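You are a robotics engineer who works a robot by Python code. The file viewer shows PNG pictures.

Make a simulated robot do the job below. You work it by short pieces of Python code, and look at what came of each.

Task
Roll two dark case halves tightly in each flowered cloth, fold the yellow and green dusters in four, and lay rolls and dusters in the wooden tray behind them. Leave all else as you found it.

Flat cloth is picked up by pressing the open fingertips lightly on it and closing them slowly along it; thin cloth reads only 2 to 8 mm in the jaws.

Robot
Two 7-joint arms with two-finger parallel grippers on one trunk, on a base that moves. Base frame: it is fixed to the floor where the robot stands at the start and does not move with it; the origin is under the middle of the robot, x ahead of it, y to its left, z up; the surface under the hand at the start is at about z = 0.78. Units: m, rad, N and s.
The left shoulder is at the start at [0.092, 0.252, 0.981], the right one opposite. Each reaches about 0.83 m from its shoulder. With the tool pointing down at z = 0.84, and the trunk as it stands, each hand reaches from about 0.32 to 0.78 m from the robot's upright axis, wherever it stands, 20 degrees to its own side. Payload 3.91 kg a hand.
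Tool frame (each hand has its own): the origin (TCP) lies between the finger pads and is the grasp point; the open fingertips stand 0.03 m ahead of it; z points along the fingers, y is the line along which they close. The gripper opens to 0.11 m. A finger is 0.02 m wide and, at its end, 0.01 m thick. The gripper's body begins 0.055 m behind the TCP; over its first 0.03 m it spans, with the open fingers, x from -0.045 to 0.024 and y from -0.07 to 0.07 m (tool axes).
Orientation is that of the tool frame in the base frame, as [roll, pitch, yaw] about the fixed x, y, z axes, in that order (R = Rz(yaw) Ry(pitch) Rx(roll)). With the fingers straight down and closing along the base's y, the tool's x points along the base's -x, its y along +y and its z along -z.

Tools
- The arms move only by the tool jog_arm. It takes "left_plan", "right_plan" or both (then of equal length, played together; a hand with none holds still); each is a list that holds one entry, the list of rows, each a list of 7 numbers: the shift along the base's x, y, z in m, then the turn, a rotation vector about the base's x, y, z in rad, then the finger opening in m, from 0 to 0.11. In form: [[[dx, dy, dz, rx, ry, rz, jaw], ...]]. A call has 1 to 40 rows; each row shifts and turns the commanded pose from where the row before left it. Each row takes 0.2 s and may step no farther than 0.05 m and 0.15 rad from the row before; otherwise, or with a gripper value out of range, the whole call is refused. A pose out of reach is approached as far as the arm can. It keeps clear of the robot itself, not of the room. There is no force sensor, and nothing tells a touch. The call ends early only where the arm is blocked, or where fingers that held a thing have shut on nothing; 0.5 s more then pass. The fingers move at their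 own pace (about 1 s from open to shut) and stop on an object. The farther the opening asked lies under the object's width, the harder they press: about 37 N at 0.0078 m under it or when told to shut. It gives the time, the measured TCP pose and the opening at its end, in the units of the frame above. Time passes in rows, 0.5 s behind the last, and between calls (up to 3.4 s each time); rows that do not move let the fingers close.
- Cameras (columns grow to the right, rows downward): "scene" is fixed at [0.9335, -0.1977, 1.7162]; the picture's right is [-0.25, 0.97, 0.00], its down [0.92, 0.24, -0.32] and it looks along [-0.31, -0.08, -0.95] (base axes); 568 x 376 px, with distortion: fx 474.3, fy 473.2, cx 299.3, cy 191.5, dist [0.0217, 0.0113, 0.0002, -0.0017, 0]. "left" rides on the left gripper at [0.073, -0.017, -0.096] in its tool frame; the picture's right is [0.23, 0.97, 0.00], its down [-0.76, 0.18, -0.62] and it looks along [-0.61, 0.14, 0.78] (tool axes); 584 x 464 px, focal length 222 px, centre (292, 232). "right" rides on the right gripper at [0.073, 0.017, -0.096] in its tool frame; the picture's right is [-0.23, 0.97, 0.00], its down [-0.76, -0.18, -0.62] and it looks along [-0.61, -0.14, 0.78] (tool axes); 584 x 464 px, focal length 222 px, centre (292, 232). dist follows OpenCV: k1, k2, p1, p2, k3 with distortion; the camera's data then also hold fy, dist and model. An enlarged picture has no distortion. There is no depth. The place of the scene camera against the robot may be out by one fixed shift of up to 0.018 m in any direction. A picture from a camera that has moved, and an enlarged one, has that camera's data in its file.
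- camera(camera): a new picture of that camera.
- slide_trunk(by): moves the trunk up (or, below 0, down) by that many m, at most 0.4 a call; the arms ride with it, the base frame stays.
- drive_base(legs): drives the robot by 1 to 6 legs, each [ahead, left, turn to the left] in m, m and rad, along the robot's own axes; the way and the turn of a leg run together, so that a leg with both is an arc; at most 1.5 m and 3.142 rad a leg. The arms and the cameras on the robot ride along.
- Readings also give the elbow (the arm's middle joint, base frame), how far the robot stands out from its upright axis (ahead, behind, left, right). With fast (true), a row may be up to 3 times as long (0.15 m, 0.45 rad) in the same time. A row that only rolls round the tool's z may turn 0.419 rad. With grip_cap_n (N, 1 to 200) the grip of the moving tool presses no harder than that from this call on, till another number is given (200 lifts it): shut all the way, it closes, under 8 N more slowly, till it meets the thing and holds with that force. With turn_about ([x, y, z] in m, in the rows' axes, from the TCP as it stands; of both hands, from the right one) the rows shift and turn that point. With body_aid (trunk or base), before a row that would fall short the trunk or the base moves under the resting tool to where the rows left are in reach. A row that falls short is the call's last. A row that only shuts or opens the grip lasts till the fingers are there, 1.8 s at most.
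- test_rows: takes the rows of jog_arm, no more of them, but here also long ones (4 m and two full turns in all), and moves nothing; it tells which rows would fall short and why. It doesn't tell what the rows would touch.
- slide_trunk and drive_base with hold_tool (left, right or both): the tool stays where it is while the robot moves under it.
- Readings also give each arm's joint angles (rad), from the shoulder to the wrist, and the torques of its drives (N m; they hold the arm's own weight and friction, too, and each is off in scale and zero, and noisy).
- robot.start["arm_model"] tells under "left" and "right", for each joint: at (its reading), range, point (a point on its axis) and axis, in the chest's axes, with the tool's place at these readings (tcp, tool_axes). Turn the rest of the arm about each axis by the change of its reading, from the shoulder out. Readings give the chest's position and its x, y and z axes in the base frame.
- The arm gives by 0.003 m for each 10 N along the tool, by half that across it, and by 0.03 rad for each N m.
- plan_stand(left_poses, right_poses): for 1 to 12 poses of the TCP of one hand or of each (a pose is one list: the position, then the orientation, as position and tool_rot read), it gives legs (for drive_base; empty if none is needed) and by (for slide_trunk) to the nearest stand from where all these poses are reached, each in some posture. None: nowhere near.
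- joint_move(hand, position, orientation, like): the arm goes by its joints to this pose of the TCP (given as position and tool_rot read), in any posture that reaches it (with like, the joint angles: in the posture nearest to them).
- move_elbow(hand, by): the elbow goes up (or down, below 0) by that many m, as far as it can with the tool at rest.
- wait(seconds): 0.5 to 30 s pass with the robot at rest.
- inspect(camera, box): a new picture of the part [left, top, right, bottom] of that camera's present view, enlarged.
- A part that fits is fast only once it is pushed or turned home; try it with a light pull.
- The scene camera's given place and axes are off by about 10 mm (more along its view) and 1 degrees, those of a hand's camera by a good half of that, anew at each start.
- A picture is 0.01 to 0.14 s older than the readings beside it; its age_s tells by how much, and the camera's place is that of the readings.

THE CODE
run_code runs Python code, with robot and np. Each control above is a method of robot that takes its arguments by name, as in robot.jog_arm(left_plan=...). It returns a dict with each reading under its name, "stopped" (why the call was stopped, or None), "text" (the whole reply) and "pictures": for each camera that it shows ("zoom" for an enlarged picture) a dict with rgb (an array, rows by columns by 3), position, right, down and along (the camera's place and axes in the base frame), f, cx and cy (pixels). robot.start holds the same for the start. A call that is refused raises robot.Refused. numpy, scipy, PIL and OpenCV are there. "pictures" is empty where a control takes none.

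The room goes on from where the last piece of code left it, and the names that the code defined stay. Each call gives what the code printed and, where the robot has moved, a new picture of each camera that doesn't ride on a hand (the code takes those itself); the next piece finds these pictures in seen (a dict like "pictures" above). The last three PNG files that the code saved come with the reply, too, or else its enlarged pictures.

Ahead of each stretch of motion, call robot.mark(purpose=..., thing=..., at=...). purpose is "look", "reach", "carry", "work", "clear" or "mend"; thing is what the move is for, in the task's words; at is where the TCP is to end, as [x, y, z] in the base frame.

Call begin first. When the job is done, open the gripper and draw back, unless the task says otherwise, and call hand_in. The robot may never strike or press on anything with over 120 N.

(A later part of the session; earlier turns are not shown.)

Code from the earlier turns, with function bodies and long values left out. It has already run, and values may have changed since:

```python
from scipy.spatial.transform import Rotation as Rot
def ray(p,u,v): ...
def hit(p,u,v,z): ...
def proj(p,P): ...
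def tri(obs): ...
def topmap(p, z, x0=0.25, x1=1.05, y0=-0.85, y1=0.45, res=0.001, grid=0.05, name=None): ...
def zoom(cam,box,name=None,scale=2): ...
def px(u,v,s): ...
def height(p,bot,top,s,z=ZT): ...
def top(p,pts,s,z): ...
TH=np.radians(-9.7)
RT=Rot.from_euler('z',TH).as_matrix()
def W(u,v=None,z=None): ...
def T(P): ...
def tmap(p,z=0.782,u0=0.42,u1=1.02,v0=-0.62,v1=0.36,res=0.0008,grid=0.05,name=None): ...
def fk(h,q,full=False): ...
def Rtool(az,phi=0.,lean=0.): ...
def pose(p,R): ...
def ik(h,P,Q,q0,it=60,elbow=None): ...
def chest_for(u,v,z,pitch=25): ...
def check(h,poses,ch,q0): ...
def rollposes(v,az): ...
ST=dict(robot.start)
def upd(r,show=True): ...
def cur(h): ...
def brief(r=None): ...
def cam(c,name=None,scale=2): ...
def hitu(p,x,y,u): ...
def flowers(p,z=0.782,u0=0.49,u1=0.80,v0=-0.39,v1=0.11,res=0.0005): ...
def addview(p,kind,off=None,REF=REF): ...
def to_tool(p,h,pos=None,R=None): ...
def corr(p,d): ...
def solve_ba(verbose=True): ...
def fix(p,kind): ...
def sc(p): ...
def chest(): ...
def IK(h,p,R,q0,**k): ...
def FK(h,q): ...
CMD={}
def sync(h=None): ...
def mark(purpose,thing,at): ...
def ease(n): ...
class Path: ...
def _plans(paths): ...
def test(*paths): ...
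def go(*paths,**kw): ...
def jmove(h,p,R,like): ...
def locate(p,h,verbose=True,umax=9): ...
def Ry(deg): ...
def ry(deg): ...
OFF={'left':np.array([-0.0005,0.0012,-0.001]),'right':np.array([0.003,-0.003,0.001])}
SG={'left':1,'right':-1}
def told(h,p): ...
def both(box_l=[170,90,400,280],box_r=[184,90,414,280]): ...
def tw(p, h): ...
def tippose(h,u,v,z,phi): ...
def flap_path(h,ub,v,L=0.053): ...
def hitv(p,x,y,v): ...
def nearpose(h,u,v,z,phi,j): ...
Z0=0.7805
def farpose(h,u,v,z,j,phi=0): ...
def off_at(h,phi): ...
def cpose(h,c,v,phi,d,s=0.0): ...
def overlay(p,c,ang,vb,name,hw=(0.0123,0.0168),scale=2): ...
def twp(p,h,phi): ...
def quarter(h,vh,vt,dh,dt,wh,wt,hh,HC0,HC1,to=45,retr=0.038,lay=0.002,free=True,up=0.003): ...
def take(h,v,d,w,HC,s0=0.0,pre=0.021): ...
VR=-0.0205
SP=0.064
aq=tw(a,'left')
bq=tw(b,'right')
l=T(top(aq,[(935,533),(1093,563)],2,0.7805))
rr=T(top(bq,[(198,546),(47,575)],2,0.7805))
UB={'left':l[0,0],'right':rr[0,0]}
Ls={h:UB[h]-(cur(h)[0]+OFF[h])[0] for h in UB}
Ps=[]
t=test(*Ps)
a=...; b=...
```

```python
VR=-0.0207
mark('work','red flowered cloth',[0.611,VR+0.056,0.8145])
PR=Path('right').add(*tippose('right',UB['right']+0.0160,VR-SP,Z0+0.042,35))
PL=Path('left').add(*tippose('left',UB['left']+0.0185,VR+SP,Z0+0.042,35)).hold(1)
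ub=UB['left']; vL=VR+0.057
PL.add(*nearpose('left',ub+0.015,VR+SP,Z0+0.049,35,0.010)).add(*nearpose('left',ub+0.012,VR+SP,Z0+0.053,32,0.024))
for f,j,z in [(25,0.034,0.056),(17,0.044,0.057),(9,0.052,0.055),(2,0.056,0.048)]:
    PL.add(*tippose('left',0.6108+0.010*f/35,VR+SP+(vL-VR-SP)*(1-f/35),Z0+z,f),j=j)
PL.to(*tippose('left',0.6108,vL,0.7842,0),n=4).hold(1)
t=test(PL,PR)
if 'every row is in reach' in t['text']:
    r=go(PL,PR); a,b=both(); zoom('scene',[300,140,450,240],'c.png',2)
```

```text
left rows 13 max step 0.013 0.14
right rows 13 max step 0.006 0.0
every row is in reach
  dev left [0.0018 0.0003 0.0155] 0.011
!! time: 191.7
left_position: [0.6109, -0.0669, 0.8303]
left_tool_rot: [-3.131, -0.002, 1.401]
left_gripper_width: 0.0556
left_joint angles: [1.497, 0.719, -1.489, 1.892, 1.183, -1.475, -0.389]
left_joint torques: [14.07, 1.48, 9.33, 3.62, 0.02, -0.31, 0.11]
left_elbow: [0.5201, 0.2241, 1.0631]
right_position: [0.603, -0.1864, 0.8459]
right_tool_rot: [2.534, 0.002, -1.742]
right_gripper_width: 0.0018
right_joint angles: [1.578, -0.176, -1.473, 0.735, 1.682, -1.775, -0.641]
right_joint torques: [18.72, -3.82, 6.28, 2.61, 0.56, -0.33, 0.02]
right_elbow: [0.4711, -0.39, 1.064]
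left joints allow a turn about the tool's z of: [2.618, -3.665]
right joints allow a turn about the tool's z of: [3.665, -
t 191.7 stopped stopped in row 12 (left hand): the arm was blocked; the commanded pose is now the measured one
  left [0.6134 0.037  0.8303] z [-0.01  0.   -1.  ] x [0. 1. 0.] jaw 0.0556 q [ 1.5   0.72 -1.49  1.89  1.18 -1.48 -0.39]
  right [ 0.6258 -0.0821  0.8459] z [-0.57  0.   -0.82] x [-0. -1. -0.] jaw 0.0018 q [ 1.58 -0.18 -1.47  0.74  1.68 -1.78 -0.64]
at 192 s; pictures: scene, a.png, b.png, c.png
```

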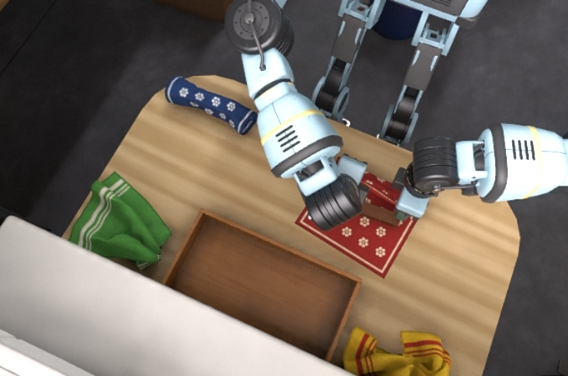

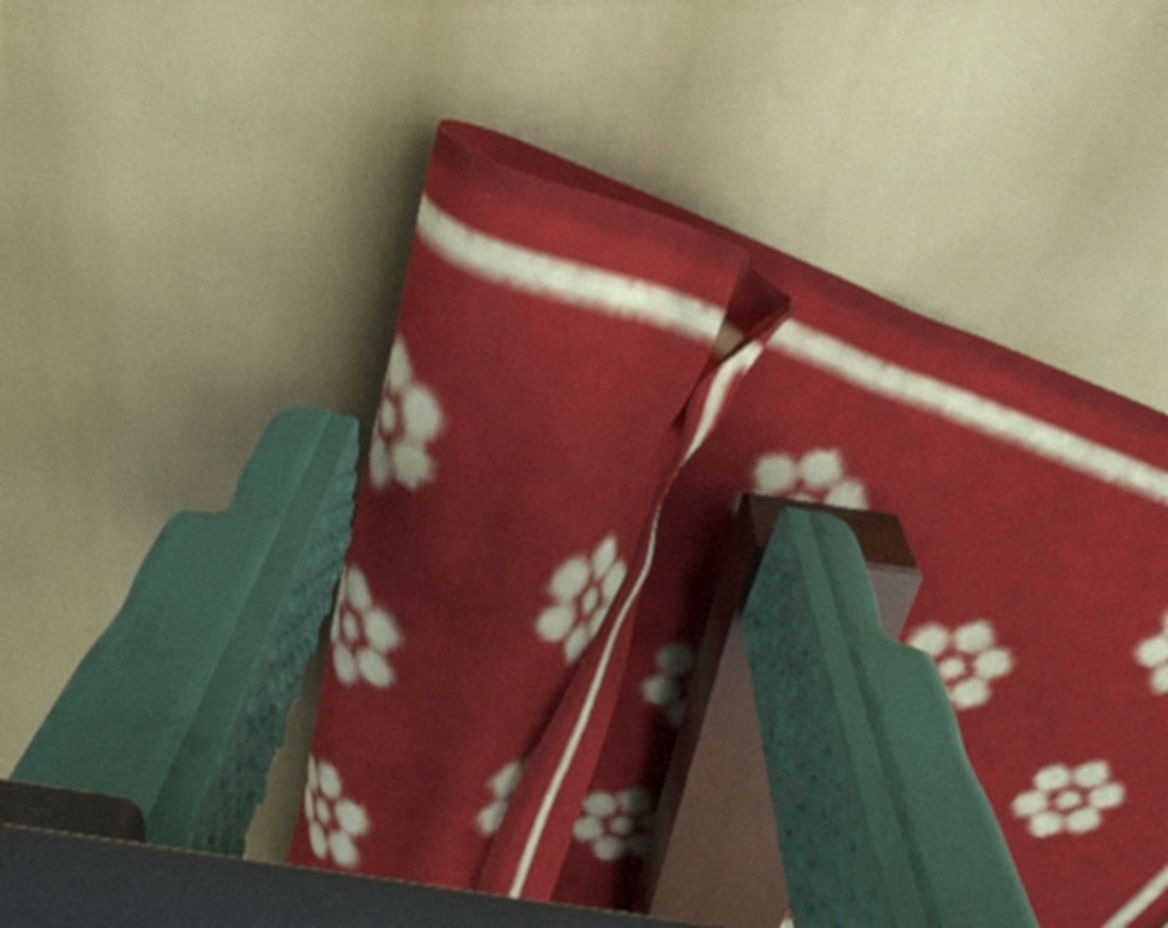

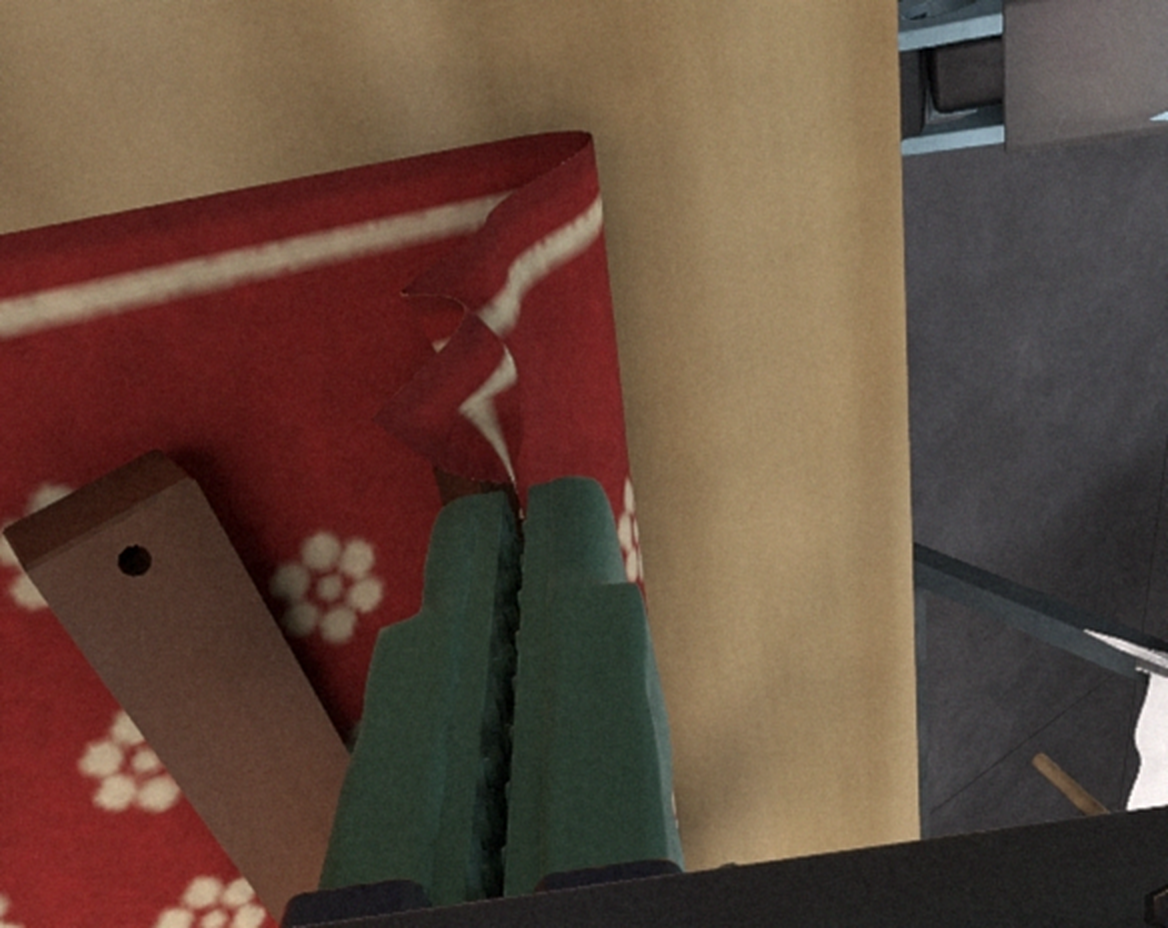

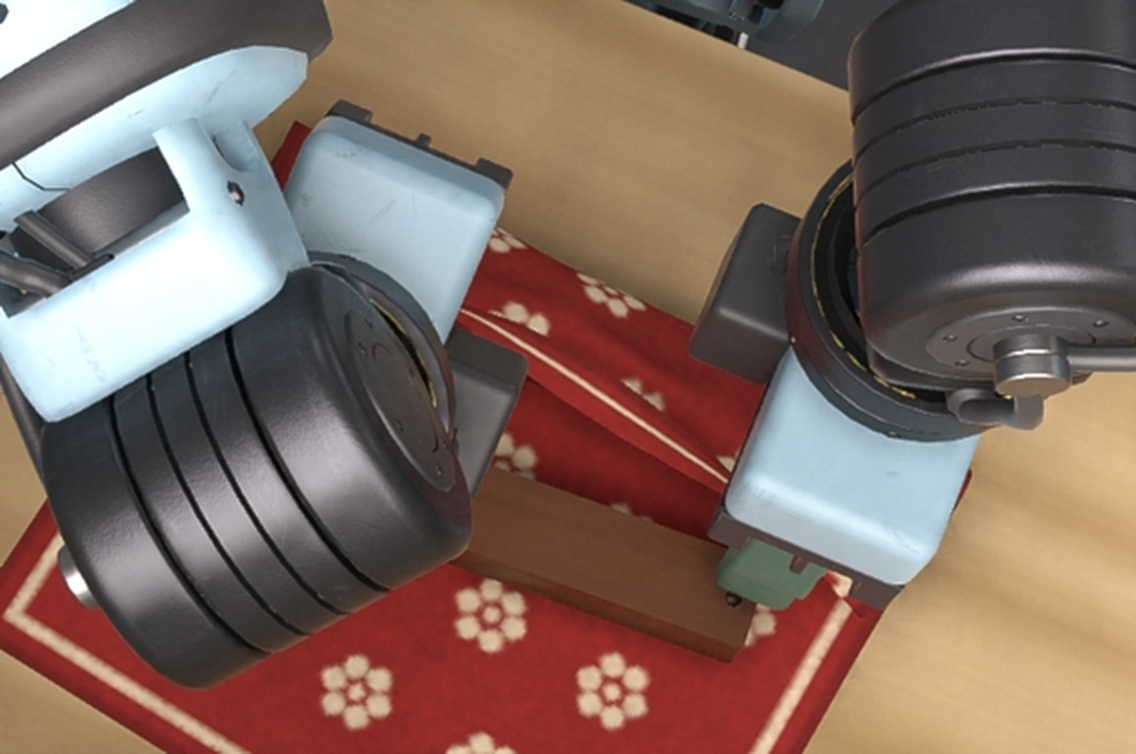

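```python
aq=tw(a,'left'); bq=tw(b,'right')
print('fallen L end',T(top(aq,[(921,573)],2,0.798)),T(top(aq,[(745,493),(897,514)],2,0.781)))
print('fallen R end',T(top(bq,[(196,480),(25,570),(134,560)],2,0.798)),T(top(bq,[(157,450),(3,530)],2,0.781)))
S=sc(zoom('scene',[285,150,435,290])); tmap(S,0.781,0.50,0.80,-0.20,0.14,0.0003,0.02,'c.png')
cam('left','a.png'); cam('right','b.png');
```

```text
fallen L end [[0.6625 0.0405 0.798 ]] [[0.6388 0.0386 0.781 ]
 [0.6626 0.0404 0.781 ]]
fallen R end [[ 0.6462 -0.1048  0.798 ]
 [ 0.6708 -0.1037  0.798 ]
 [ 0.6583 -0.0984  0.798 ]] [[ 0.6467 -0.1047  0.781 ]
 [ 0.6707 -0.1034  0.781 ]]
at 192 s; pictures: c.png, a.png, b.png
```

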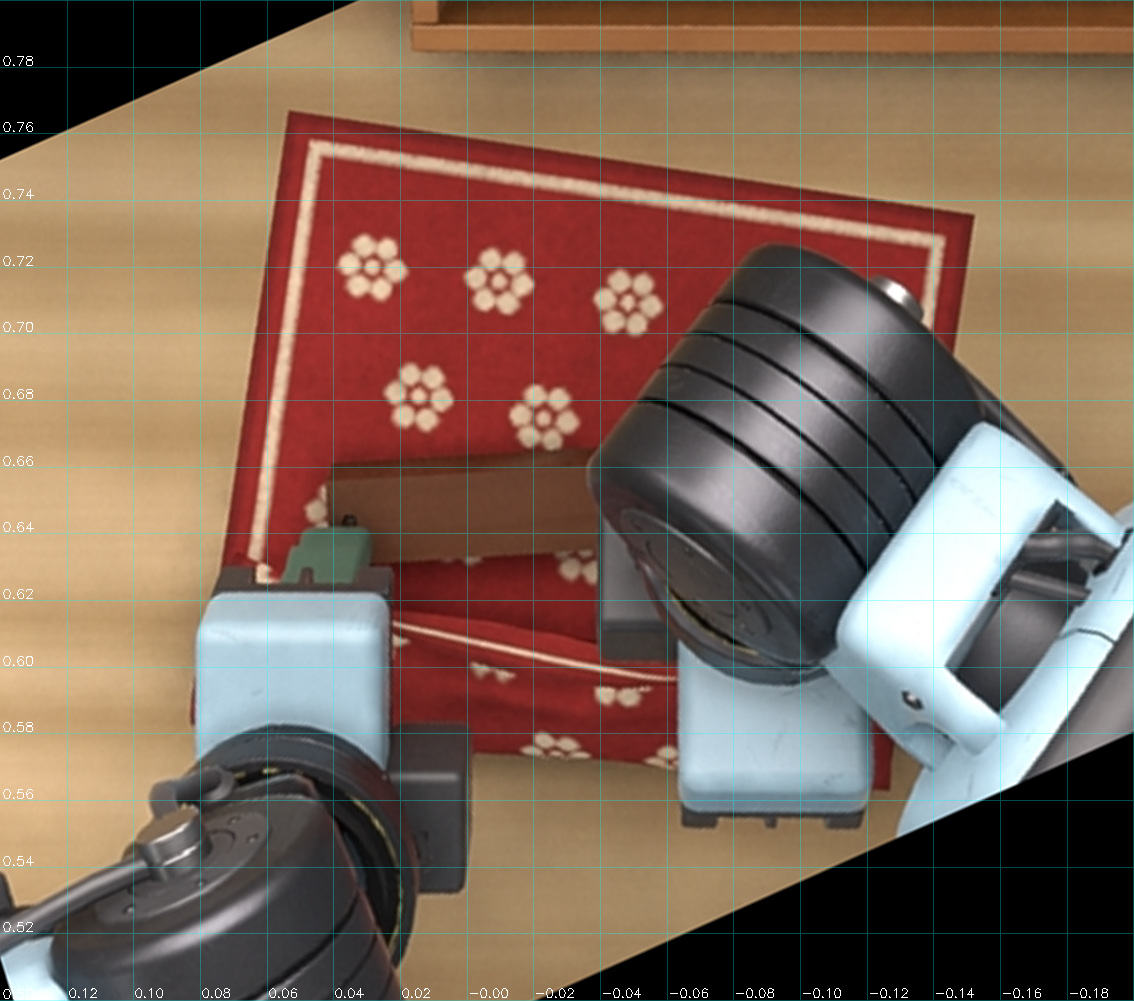

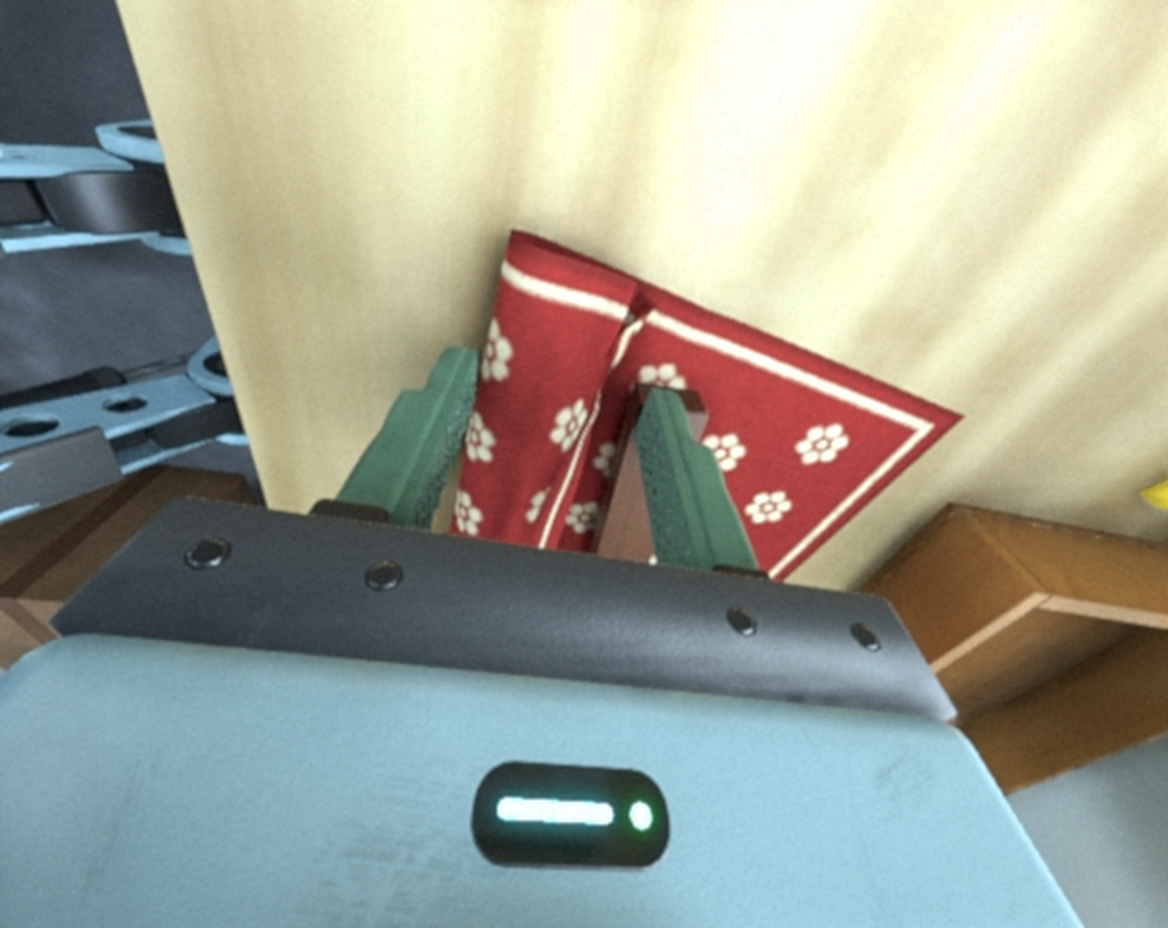

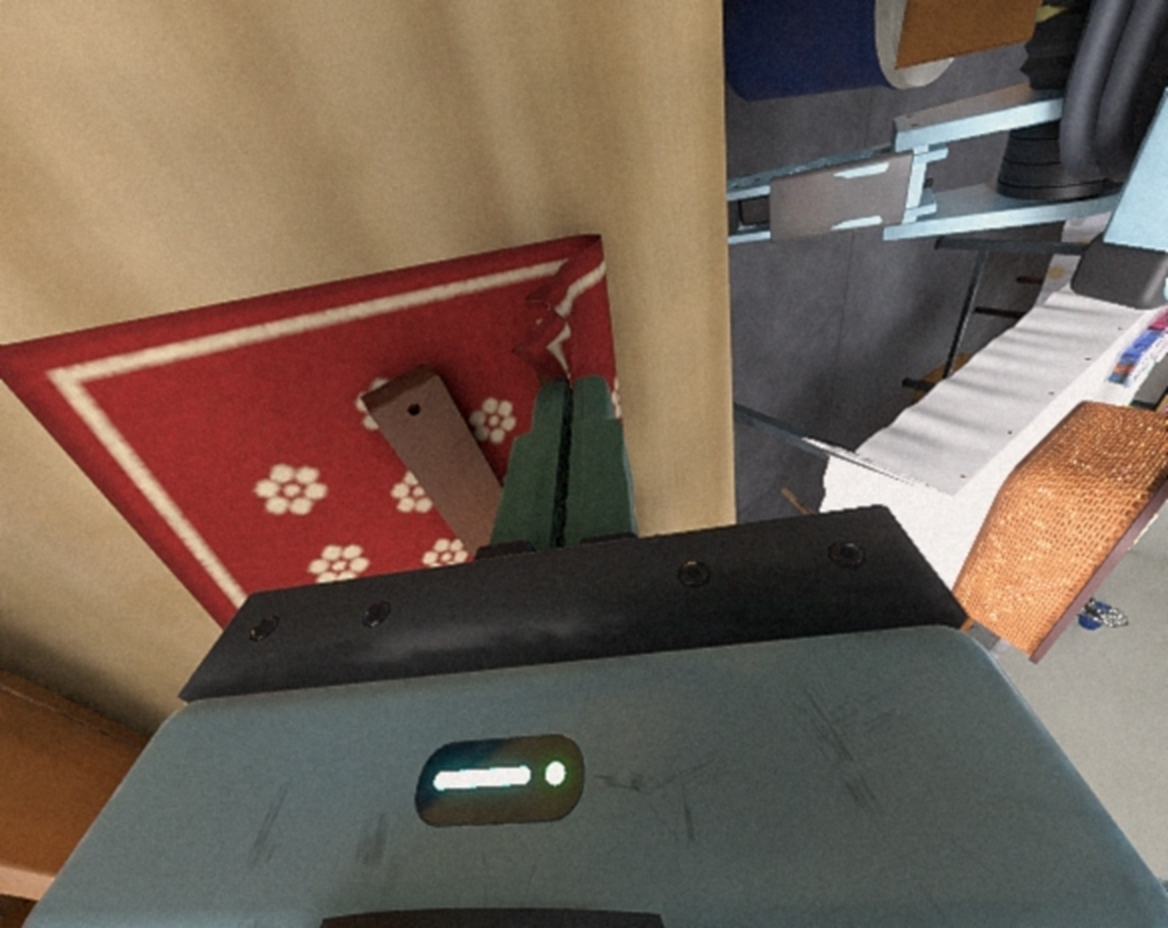

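```python
def set_frame(deg,rel=True):
    """turn the working frame; keeps CMD consistent"""
    global TH,RT
    old={h:W(CMD[h][0]) for h in CMD}; oo={h:W(OFF[h]) for h in OFF}
    TH=np.radians(deg); RT=Rot.from_euler('z',TH).as_matrix()
    for h in CMD: CMD[h][0]=T(old[h]); OFF[h]=T(oo[h])
sync('left'); CMD['left'][2]=0.056
pts=W(np.array([[0.7665,0.0535,0.781],[0.7355,-0.152,0.781],[0.6545,-0.032,0.798]]))
set_frame(-9.7-8.6)
far_l,far_r,fall=T(pts); print(far_l,far_r,fall,[cur(h)[0]+OFF[h] for h in CMD])
UF=(far_l[0]+far_r[0])/2; VC=(far_l[1]+far_r[1])/2; print(UF,VC)
pr=CMD['right'][0]+OFF['right']; tipR=pr-ry(35)@np.array([0,0,0.03]); print(tipR)
mark('mend','dark case half',[fall[0],fall[1]+0.015,0.814])
PR=Path('right'); vR=VC-0.064
ue=UF-0.231+0.004
for f in ease(10):
    u=tipR[0]+(ue-tipR[0])*f; z=tipR[2]+(0.7935-tipR[2])*f**2+0.008*np.sin(np.pi*f)
    PR.add(*tippose('right',u,tipR[1]+(vR-tipR[1])*f,z,35-65*f))
p=CMD['left'][0]; tl=told('left',[fall[0]+0.001,fall[1]+0.018,0.862])
PL=Path('left').to(p+[0,0,0.03],n=2).to(p+[0.015,0,0.04],n=3).to(tl,Rtool(90+11.7),0.056,n=5)
t=test(PL,PR)
if 'every row is in reach' in t['text']:
    r=go(PL,PR); a=zoom('left',[120,40,440,290],'a.png',2); b=zoom('right',[134,40,454,290],'b.png',2); S=zoom('scene',[285,130,435,280],'c.png',2)
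```

```text
[0.7499 0.1675 0.781 ] [ 0.75   -0.0403  0.781 ] [0.6519 0.0662 0.798 ] [array([0.6003, 0.1278, 0.8297]), array([0.6349, 0.0093, 0.8471])]
0.749920657830904 0.06360479115966076
[0.6177 0.0093 0.8225]
left rows 10 max step 0.015 0.014
right rows 10 max step 0.017 0.162
every row is in reach
Traceback (most recent call last):
  File "code72", line 24, in <module>
    r=go(PL,PR); a=zoom('left',[120,40,440,290],'a.png',2); b=zoom('right',[134,40,454,290],'b.png',2); S=zoom('scene',[285,130,435,280],'c.png',2)
  File "code14", line 52, in go
    r=robot.jog_arm(**{h+'_plan':[rows[h][i:i+40]] for h in rows},**kw); upd(r,False)
Refused: row 1 steps farther than a row can; nothing moved
at 192 s; pictures: scene
```

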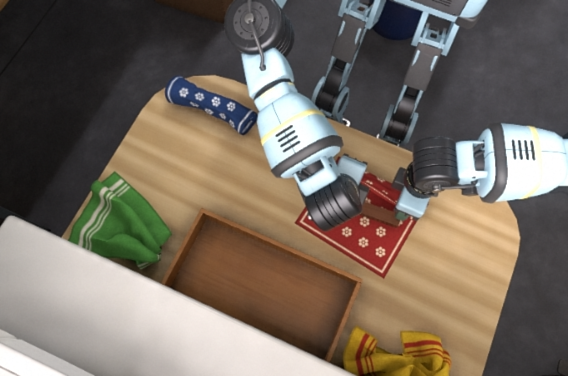

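```python
PR=Path('right'); R0_=PR.R; R1_=Rtool(-90,-30); rv=Rot.from_matrix(R1_@R0_.T).as_rotvec()
for f in ease(11):
    u=tipR[0]+(ue-tipR[0])*f; z=tipR[2]+(0.7935-tipR[2])*f**2+0.008*np.sin(np.pi*f)
    Rf=Rot.from_rotvec(rv*f).as_matrix()@R0_
    PR.add(told('right',np.array([u,tipR[1]+(vR-tipR[1])*f,z])-0.03*T(Rf[:,2])),Rf)
PL=Path('left').to(p+[0,0,0.03],n=2).to(p+[0.015,0,0.04],n=3).to(tl,Rtool(90+11.7),0.056,n=5)
t=test(PL,PR)
if 'every row is in reach' in t['text']:
    r=go(PL,PR); a=zoom('left',[120,40,440,290],'a.png',2); b=zoom('right',[134,40,454,290],'b.png',2); S=zoom('scene',[285,130,435,280],'c.png',2)
```

```text
left rows 11 max step 0.015 0.014
right rows 11 max step 0.016 0.132
every row is in reach
t 194.5 stopped None
  left [0.6538 0.0843 0.8635] z [-0.  0. -1.] x [-0.2   0.98  0.  ] jaw 0.0556 q [ 1.57  0.53 -1.44  1.71  1.23 -1.55 -0.35]
  right [0.5033 0.0033 0.8184] z [ 0.5  -0.   -0.87] x [-0. -1.  0.] jaw 0.0018 q [ 1.58 -0.1  -1.94  1.88  0.7  -1.72  0.67]
at 196 s; pictures: scene, a.png, b.png, c.png
```

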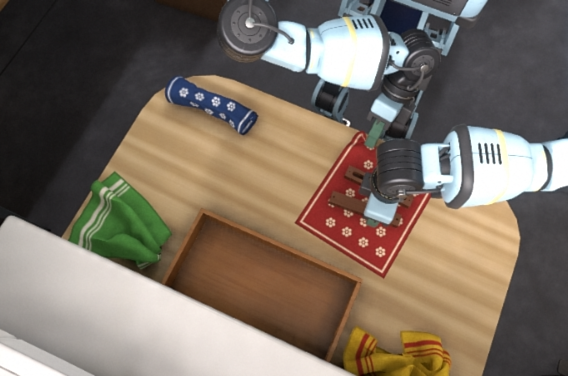

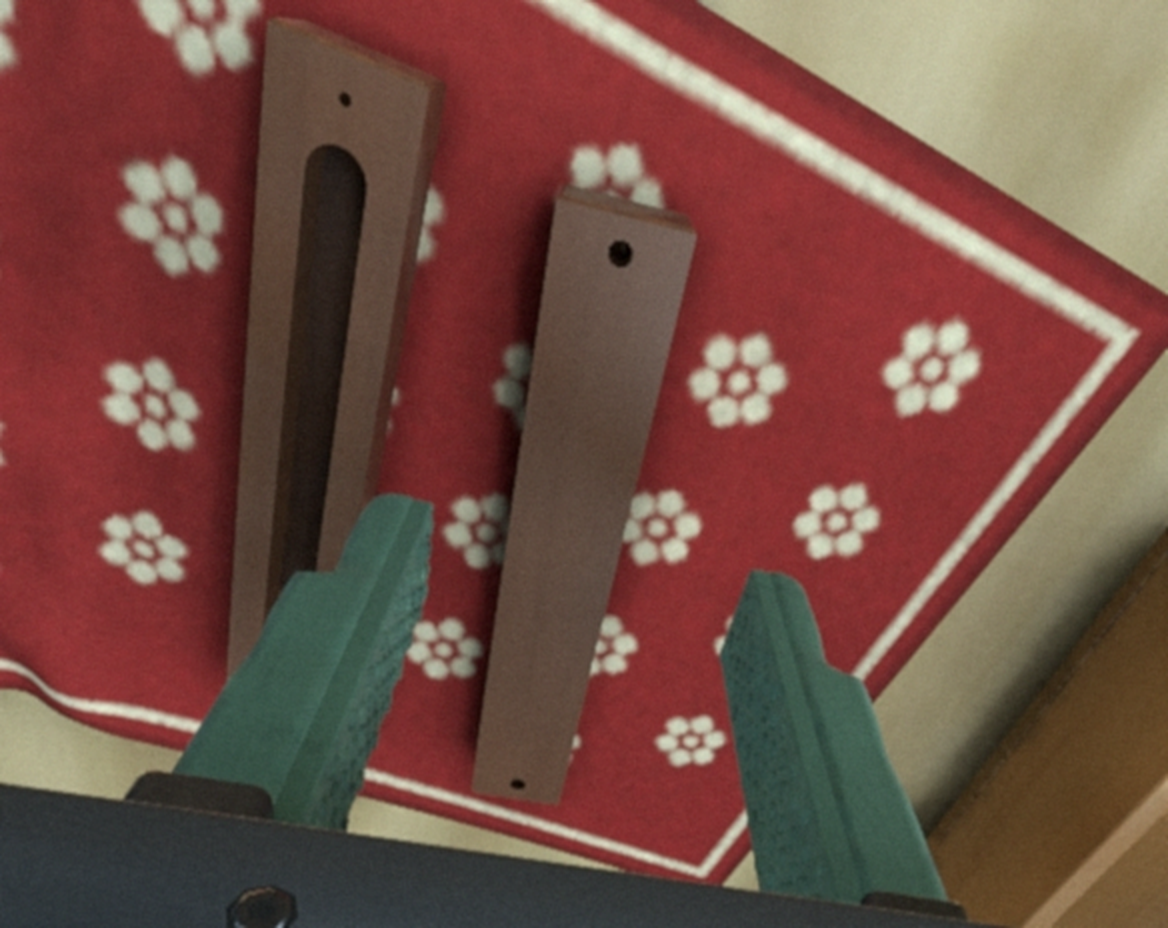

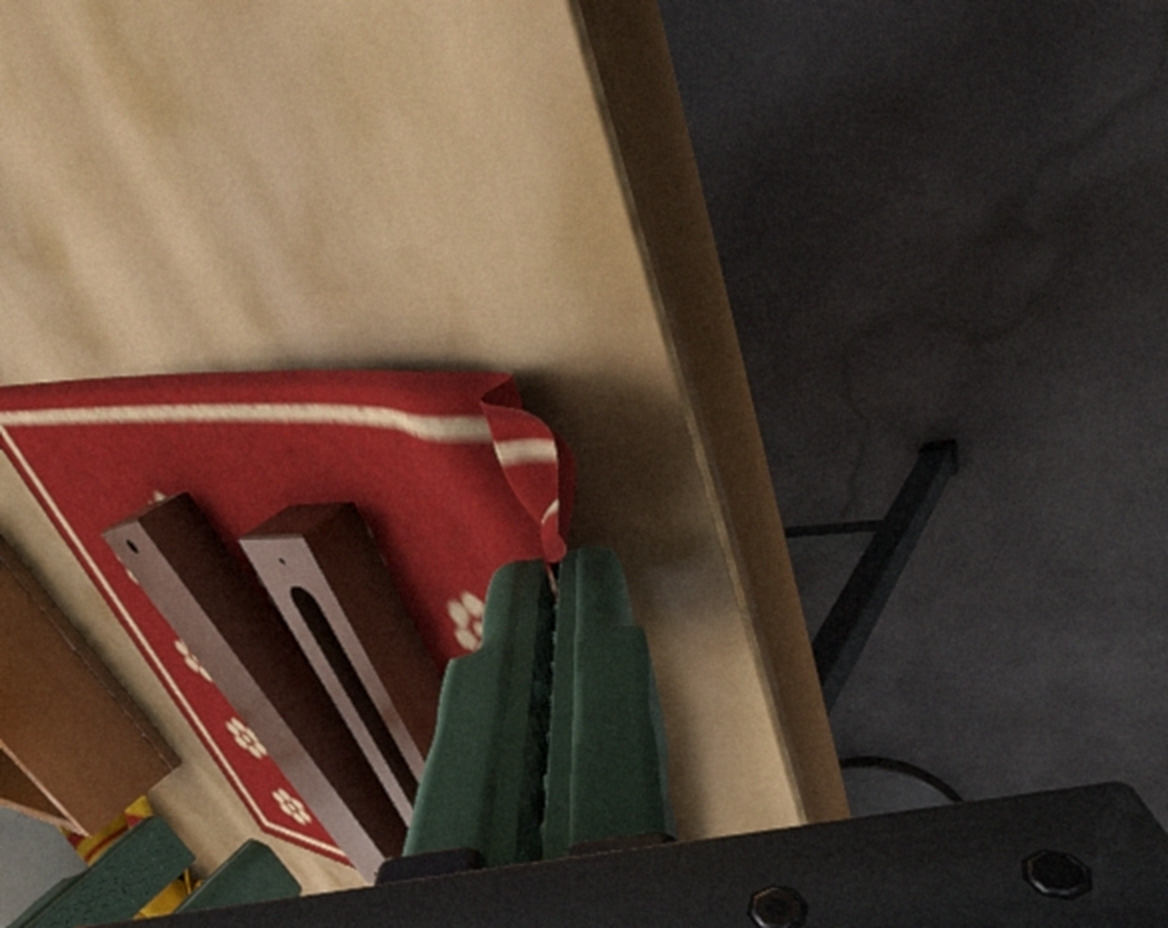

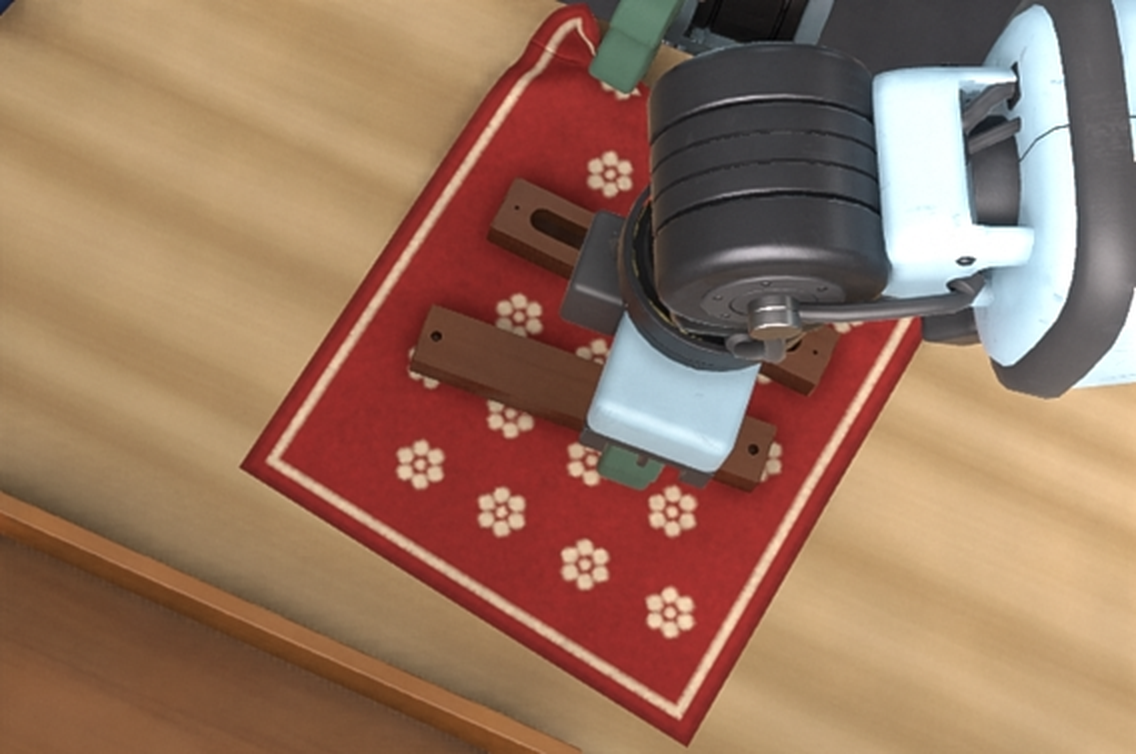

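```python
brief(); print(np.degrees(TH),CMD['left'][0],CMD['right'][0])
a=zoom('left',[120,40,440,290],'a.png',2); S=zoom('scene',[285,130,435,280],'c.png',2)
aq=tw(a,'left'); Sq=sc(S)
def hp(h): d=h[1]-h[0]; return h.mean(0),round(float(np.degrees(np.arctan2(d[1],d[0]))),2),round(float(np.linalg.norm(d)),4)
print('fallen (left cam)',hp(T(top(aq,[(517,784),(620,254)],2,0.798))),'scene',hp(T(top(Sq,[(436,336),(753,450)],2,0.798))))
print('lower scene',hp(T(top(Sq,[(516,207),(815,352)],2,0.798))),'left cam hole',T(top(aq,[(345,100)],2,0.798)),'scene hole',T(top(Sq,[(815,352)],2,0.798)))
print('far corners',T(top(Sq,[(240,467),(689,746)],2,0.781)))
```

```text
t 194.5 stopped None
  left [0.6538 0.0843 0.8635] z [-0.  0. -1.] x [-0.2   0.98  0.  ] jaw 0.0556 q [ 1.57  0.53 -1.44  1.71  1.23 -1.55 -0.35]
  right [0.5033 0.0033 0.8184] z [ 0.5  -0.   -0.87] x [-0. -1.  0.] jaw 0.0018 q [ 1.58 -0.1  -1.94  1.88  0.7  -1.72  0.67]
-18.299999999999997 [0.6537 0.0847 0.8626] [0.504  0.0027 0.8183]
fallen (left cam) (array([0.6526, 0.0639, 0.798 ]), 102.03, 0.1338) scene (array([0.651 , 0.0652, 0.798 ]), 101.88, 0.1341)
lower scene (array([0.5935, 0.0652, 0.798 ]), 94.93, 0.1342) left cam hole [[0.5895 0.1308 0.798 ]] scene hole [[0.5877 0.1321 0.798 ]]
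far corners [[ 0.7499 -0.04    0.781 ]
 [ 0.7497  0.1682  0.781 ]]
at 196 s; pictures: a.png, c.png
```

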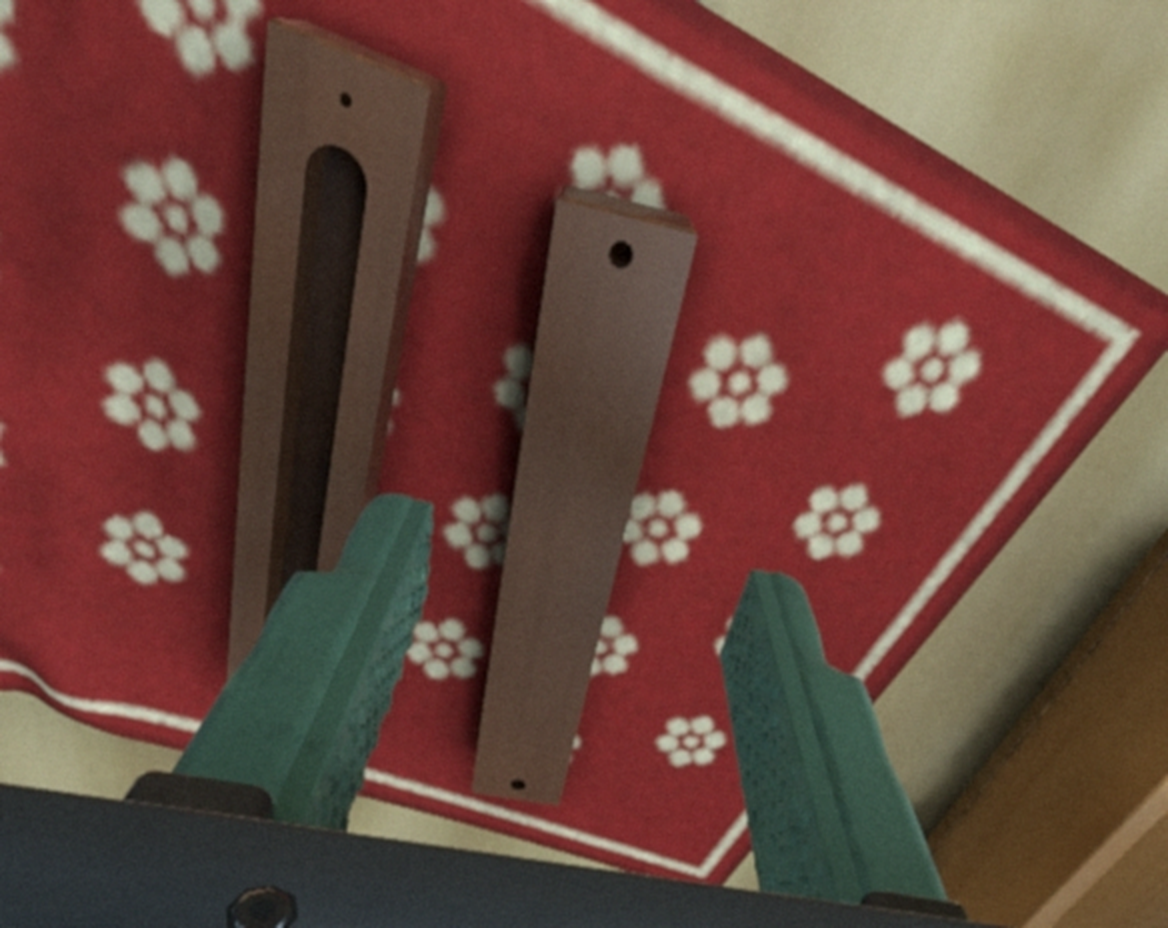

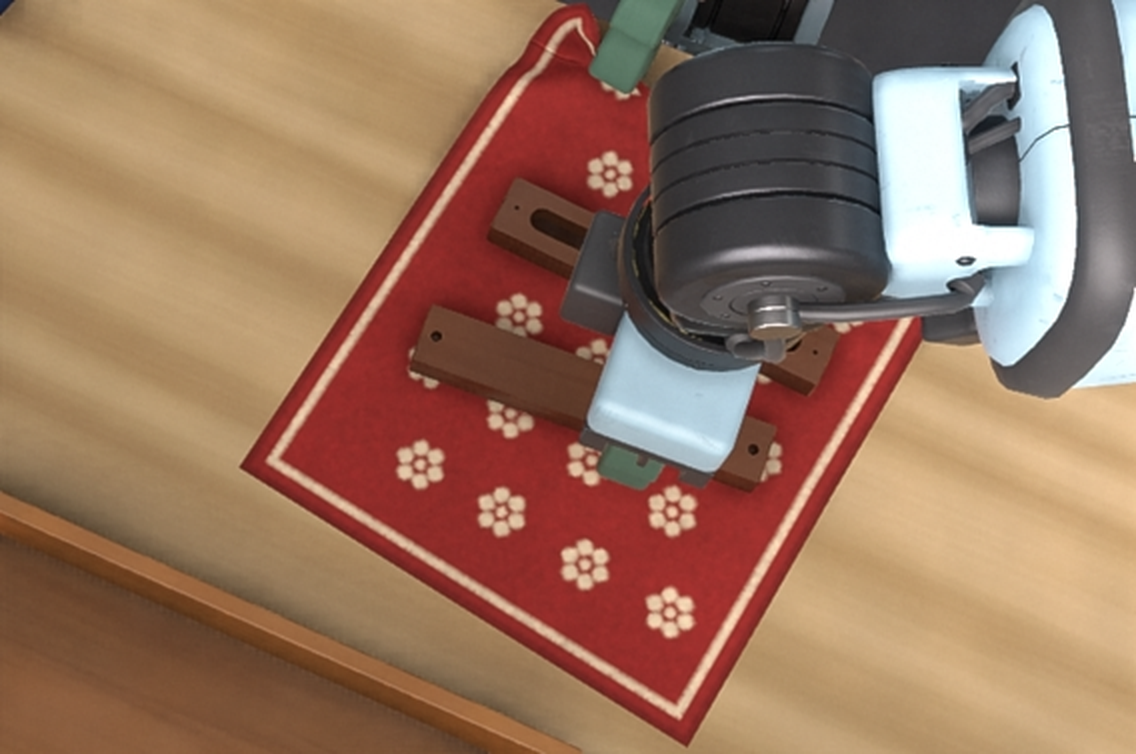

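```python
OFF['left']=OFF['left']+np.array([-0.0017,0.0013,0])
def along(c,deg,s): return np.array([c[0]+s*np.cos(np.radians(deg)),c[1]+s*np.sin(np.radians(deg))])
g=along((0.651,0.0652),101.9,0.012); tg=told('left',[g[0],g[1],0.8142])
mark('mend','dark case half',tg)
P=Path('left').to(tg+[0,0,0.022],Rtool(101.9),0.048,n=3).to(tg,n=3).hold(1).jaw(0.030).jaw(0.0).hold(1)
r=go(P,grip_cap_n=24)
if 0.023<ST['left_gripper_width']<0.026 and not r['bad']:
    g2=along((0.5935,0.0652),94.9,0.012); t2=told('left',[g2[0],g2[1],0.8142+0.0176]); p=CMD['left'][0]
    mark('mend','dark case half',t2)
    P=Path('left').to(t2+[0,0,0.010],Rtool(94.9),via=[p+[0,0,0.05],t2+[0,0,0.03]],n=7,rs=(0.2,0.9)).to(t2,n=2).hold(1)
    r=go(P)
a=zoom('left',[120,40,440,290],'a.png',2); b=zoom('right',[134,40,454,290],'b.png',2); S=zoom('scene',[310,140,435,240],'c.png',2)
```

```text
t 198.3 stopped None
  left [0.651  0.0758 0.8152] z [-0.  0. -1.] x [-0.2   0.98  0.  ] jaw 0.0244 q [ 1.49  0.5  -1.48  1.65  1.16 -1.48 -0.36]
  right [0.5035 0.0033 0.8184] z [ 0.5   0.   -0.87] x [ 0. -1.  0.] jaw 0.0018 q [ 1.58 -0.1  -1.94  1.88  0.7  -1.72  0.67]
t 200.5 stopped None
  left [0.5946 0.076  0.833 ] z [ 0.  0. -1.] x [-0.09  1.    0.  ] jaw 0.0244 q [ 1.5   0.6  -1.5   1.9   1.15 -1.52 -0.32]
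  right [0.5035 0.0033 0.8184] z [ 0.5  -0.   -0.87] x [ 0. -1.  0.] jaw 0.0018 q [ 1.59 -0.1  -1.95  1.88  0.71 -1.72  0.68]
at 201 s; pictures: scene, a.png, b.png, c.png
```

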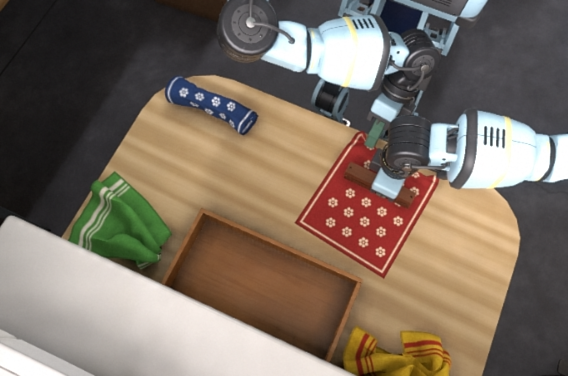

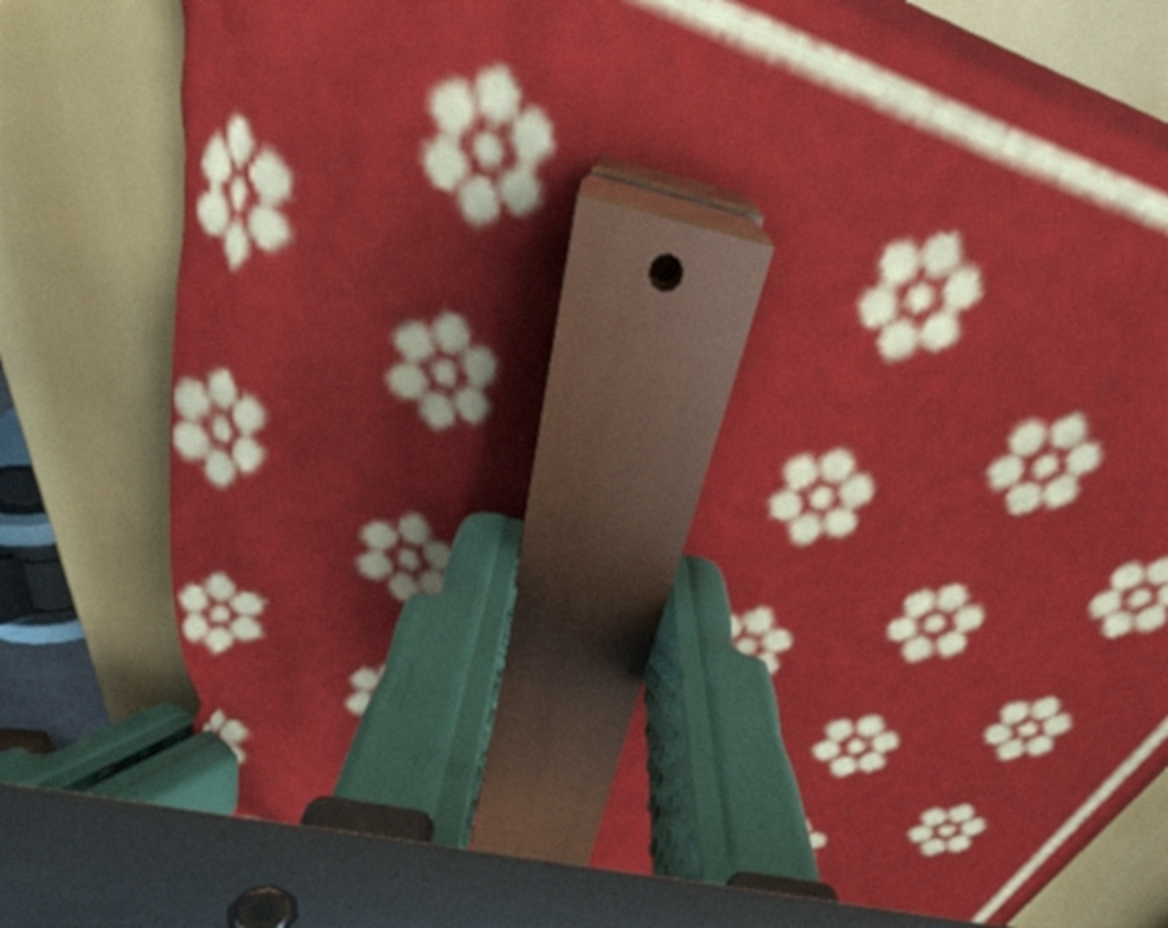

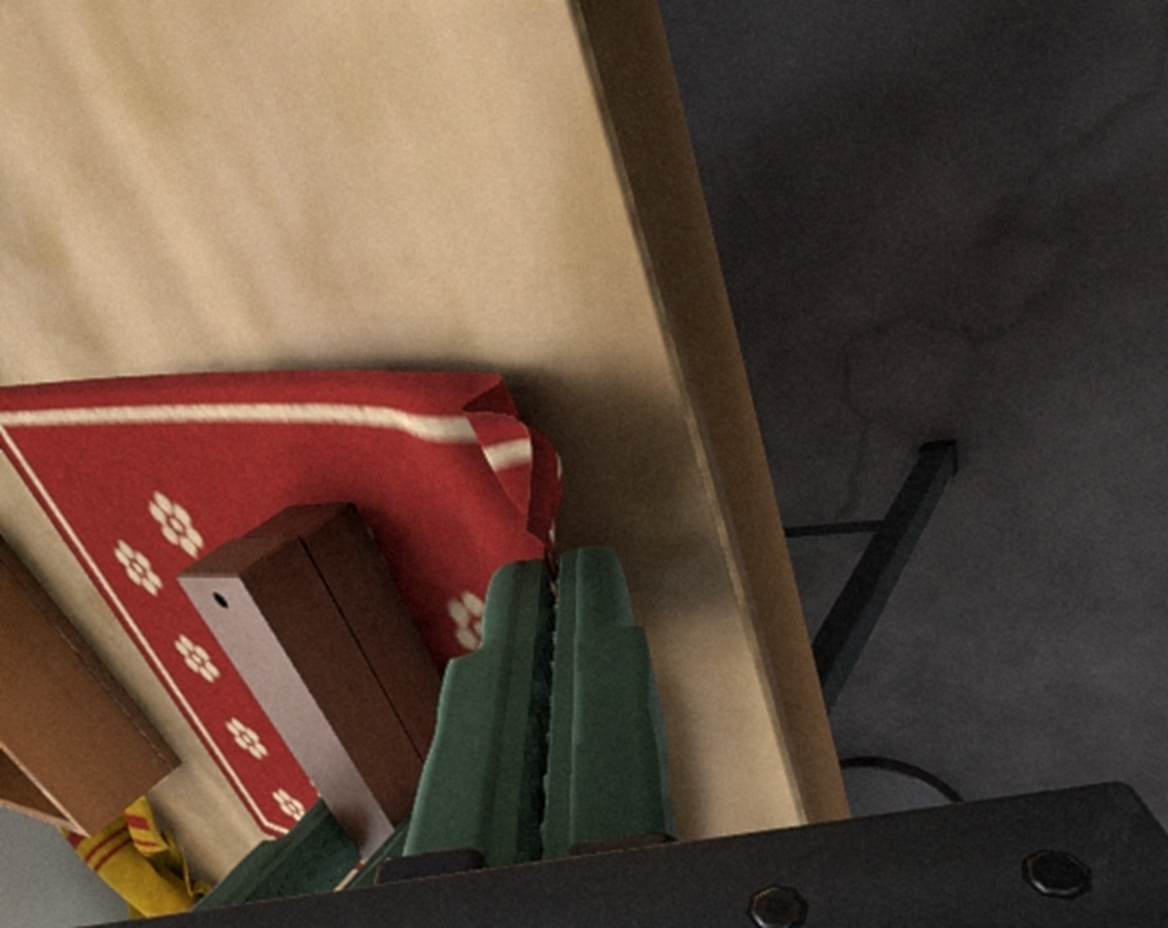

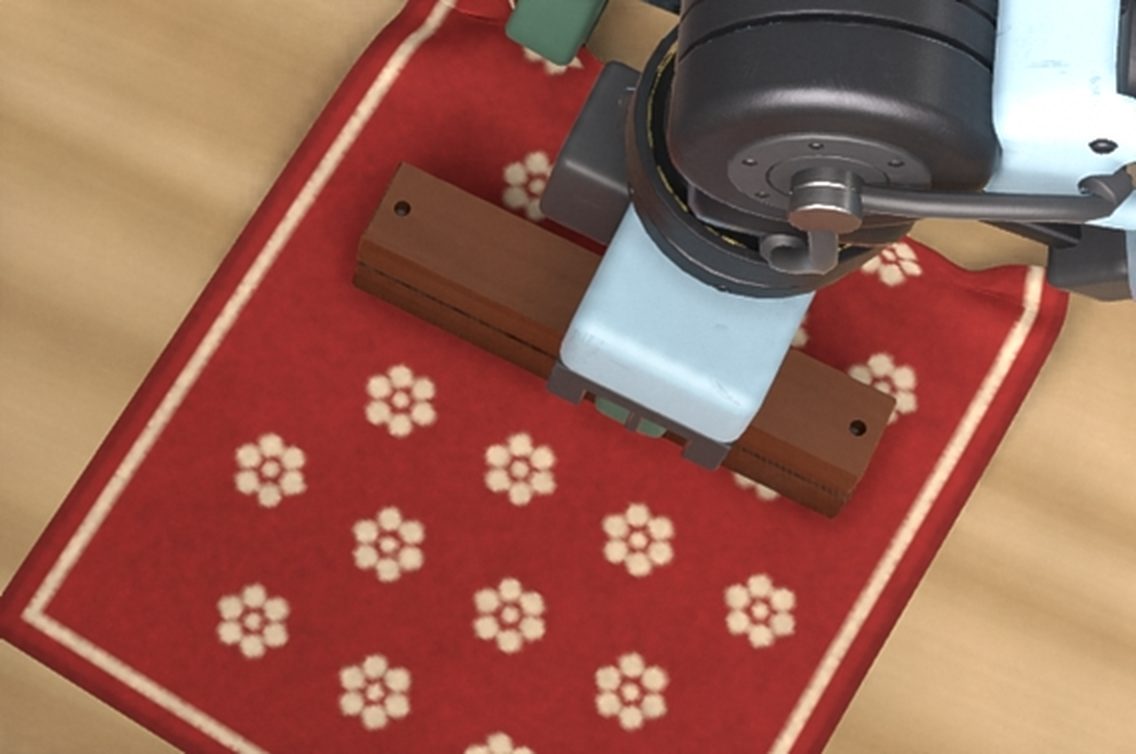

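```python
p=CMD['left'][0]; tg=np.array([p[0],p[1],told('left',[0,0,0.8146])[2]])
mark('mend','dark case halves',told('left',[0.618,VC+0.012,0.815]))
P=Path('left').jaw(0.032).jaw(0.038).to(tg,n=3).hold(1).jaw(0.030).jaw(0.0).hold(1)
r=go(P,grip_cap_n=20)
if 0.023<ST['left_gripper_width']<0.026 and not r['bad']:
    t2=told('left',[0.618,VC+0.012,0.8150])
    P=Path('left').to(t2,Rtool(90),via=[tg+[0,0,0.010],t2+[0,0,0.010]],n=5,rs=(0.2,0.8)).hold(1)
    r=go(P)
a=zoom('left',[60,0,440,290],'a.png',2); S=zoom('scene',[310,140,445,240],'c.png',2)
```

```text
t 203.4 stopped None
  left [0.5951 0.076  0.8156] z [ 0.  0. -1.] x [-0.09  1.    0.  ] jaw 0.0246 q [ 1.47  0.59 -1.52  1.87  1.12 -1.49 -0.34]
  right [0.5034 0.0032 0.8183] z [ 0.5   0.   -0.87] x [ 0. -1.  0.] jaw 0.0018 q [ 1.59 -0.1  -1.95  1.88  0.71 -1.72  0.68]
t 204.9 stopped None
  left [0.6202 0.0743 0.8163] z [-0.  0. -1.] x [0. 1. 0.] jaw 0.0246 q [ 1.49  0.55 -1.51  1.78  1.15 -1.48 -0.48]
  right [0.5034 0.0032 0.8184] z [ 0.5   0.   -0.87] x [ 0. -1.  0.] jaw 0.0018 q [ 1.59 -0.1  -1.95  1.88  0.71 -1.72  0.68]
at 206 s; pictures: scene, a.png, c.png
```

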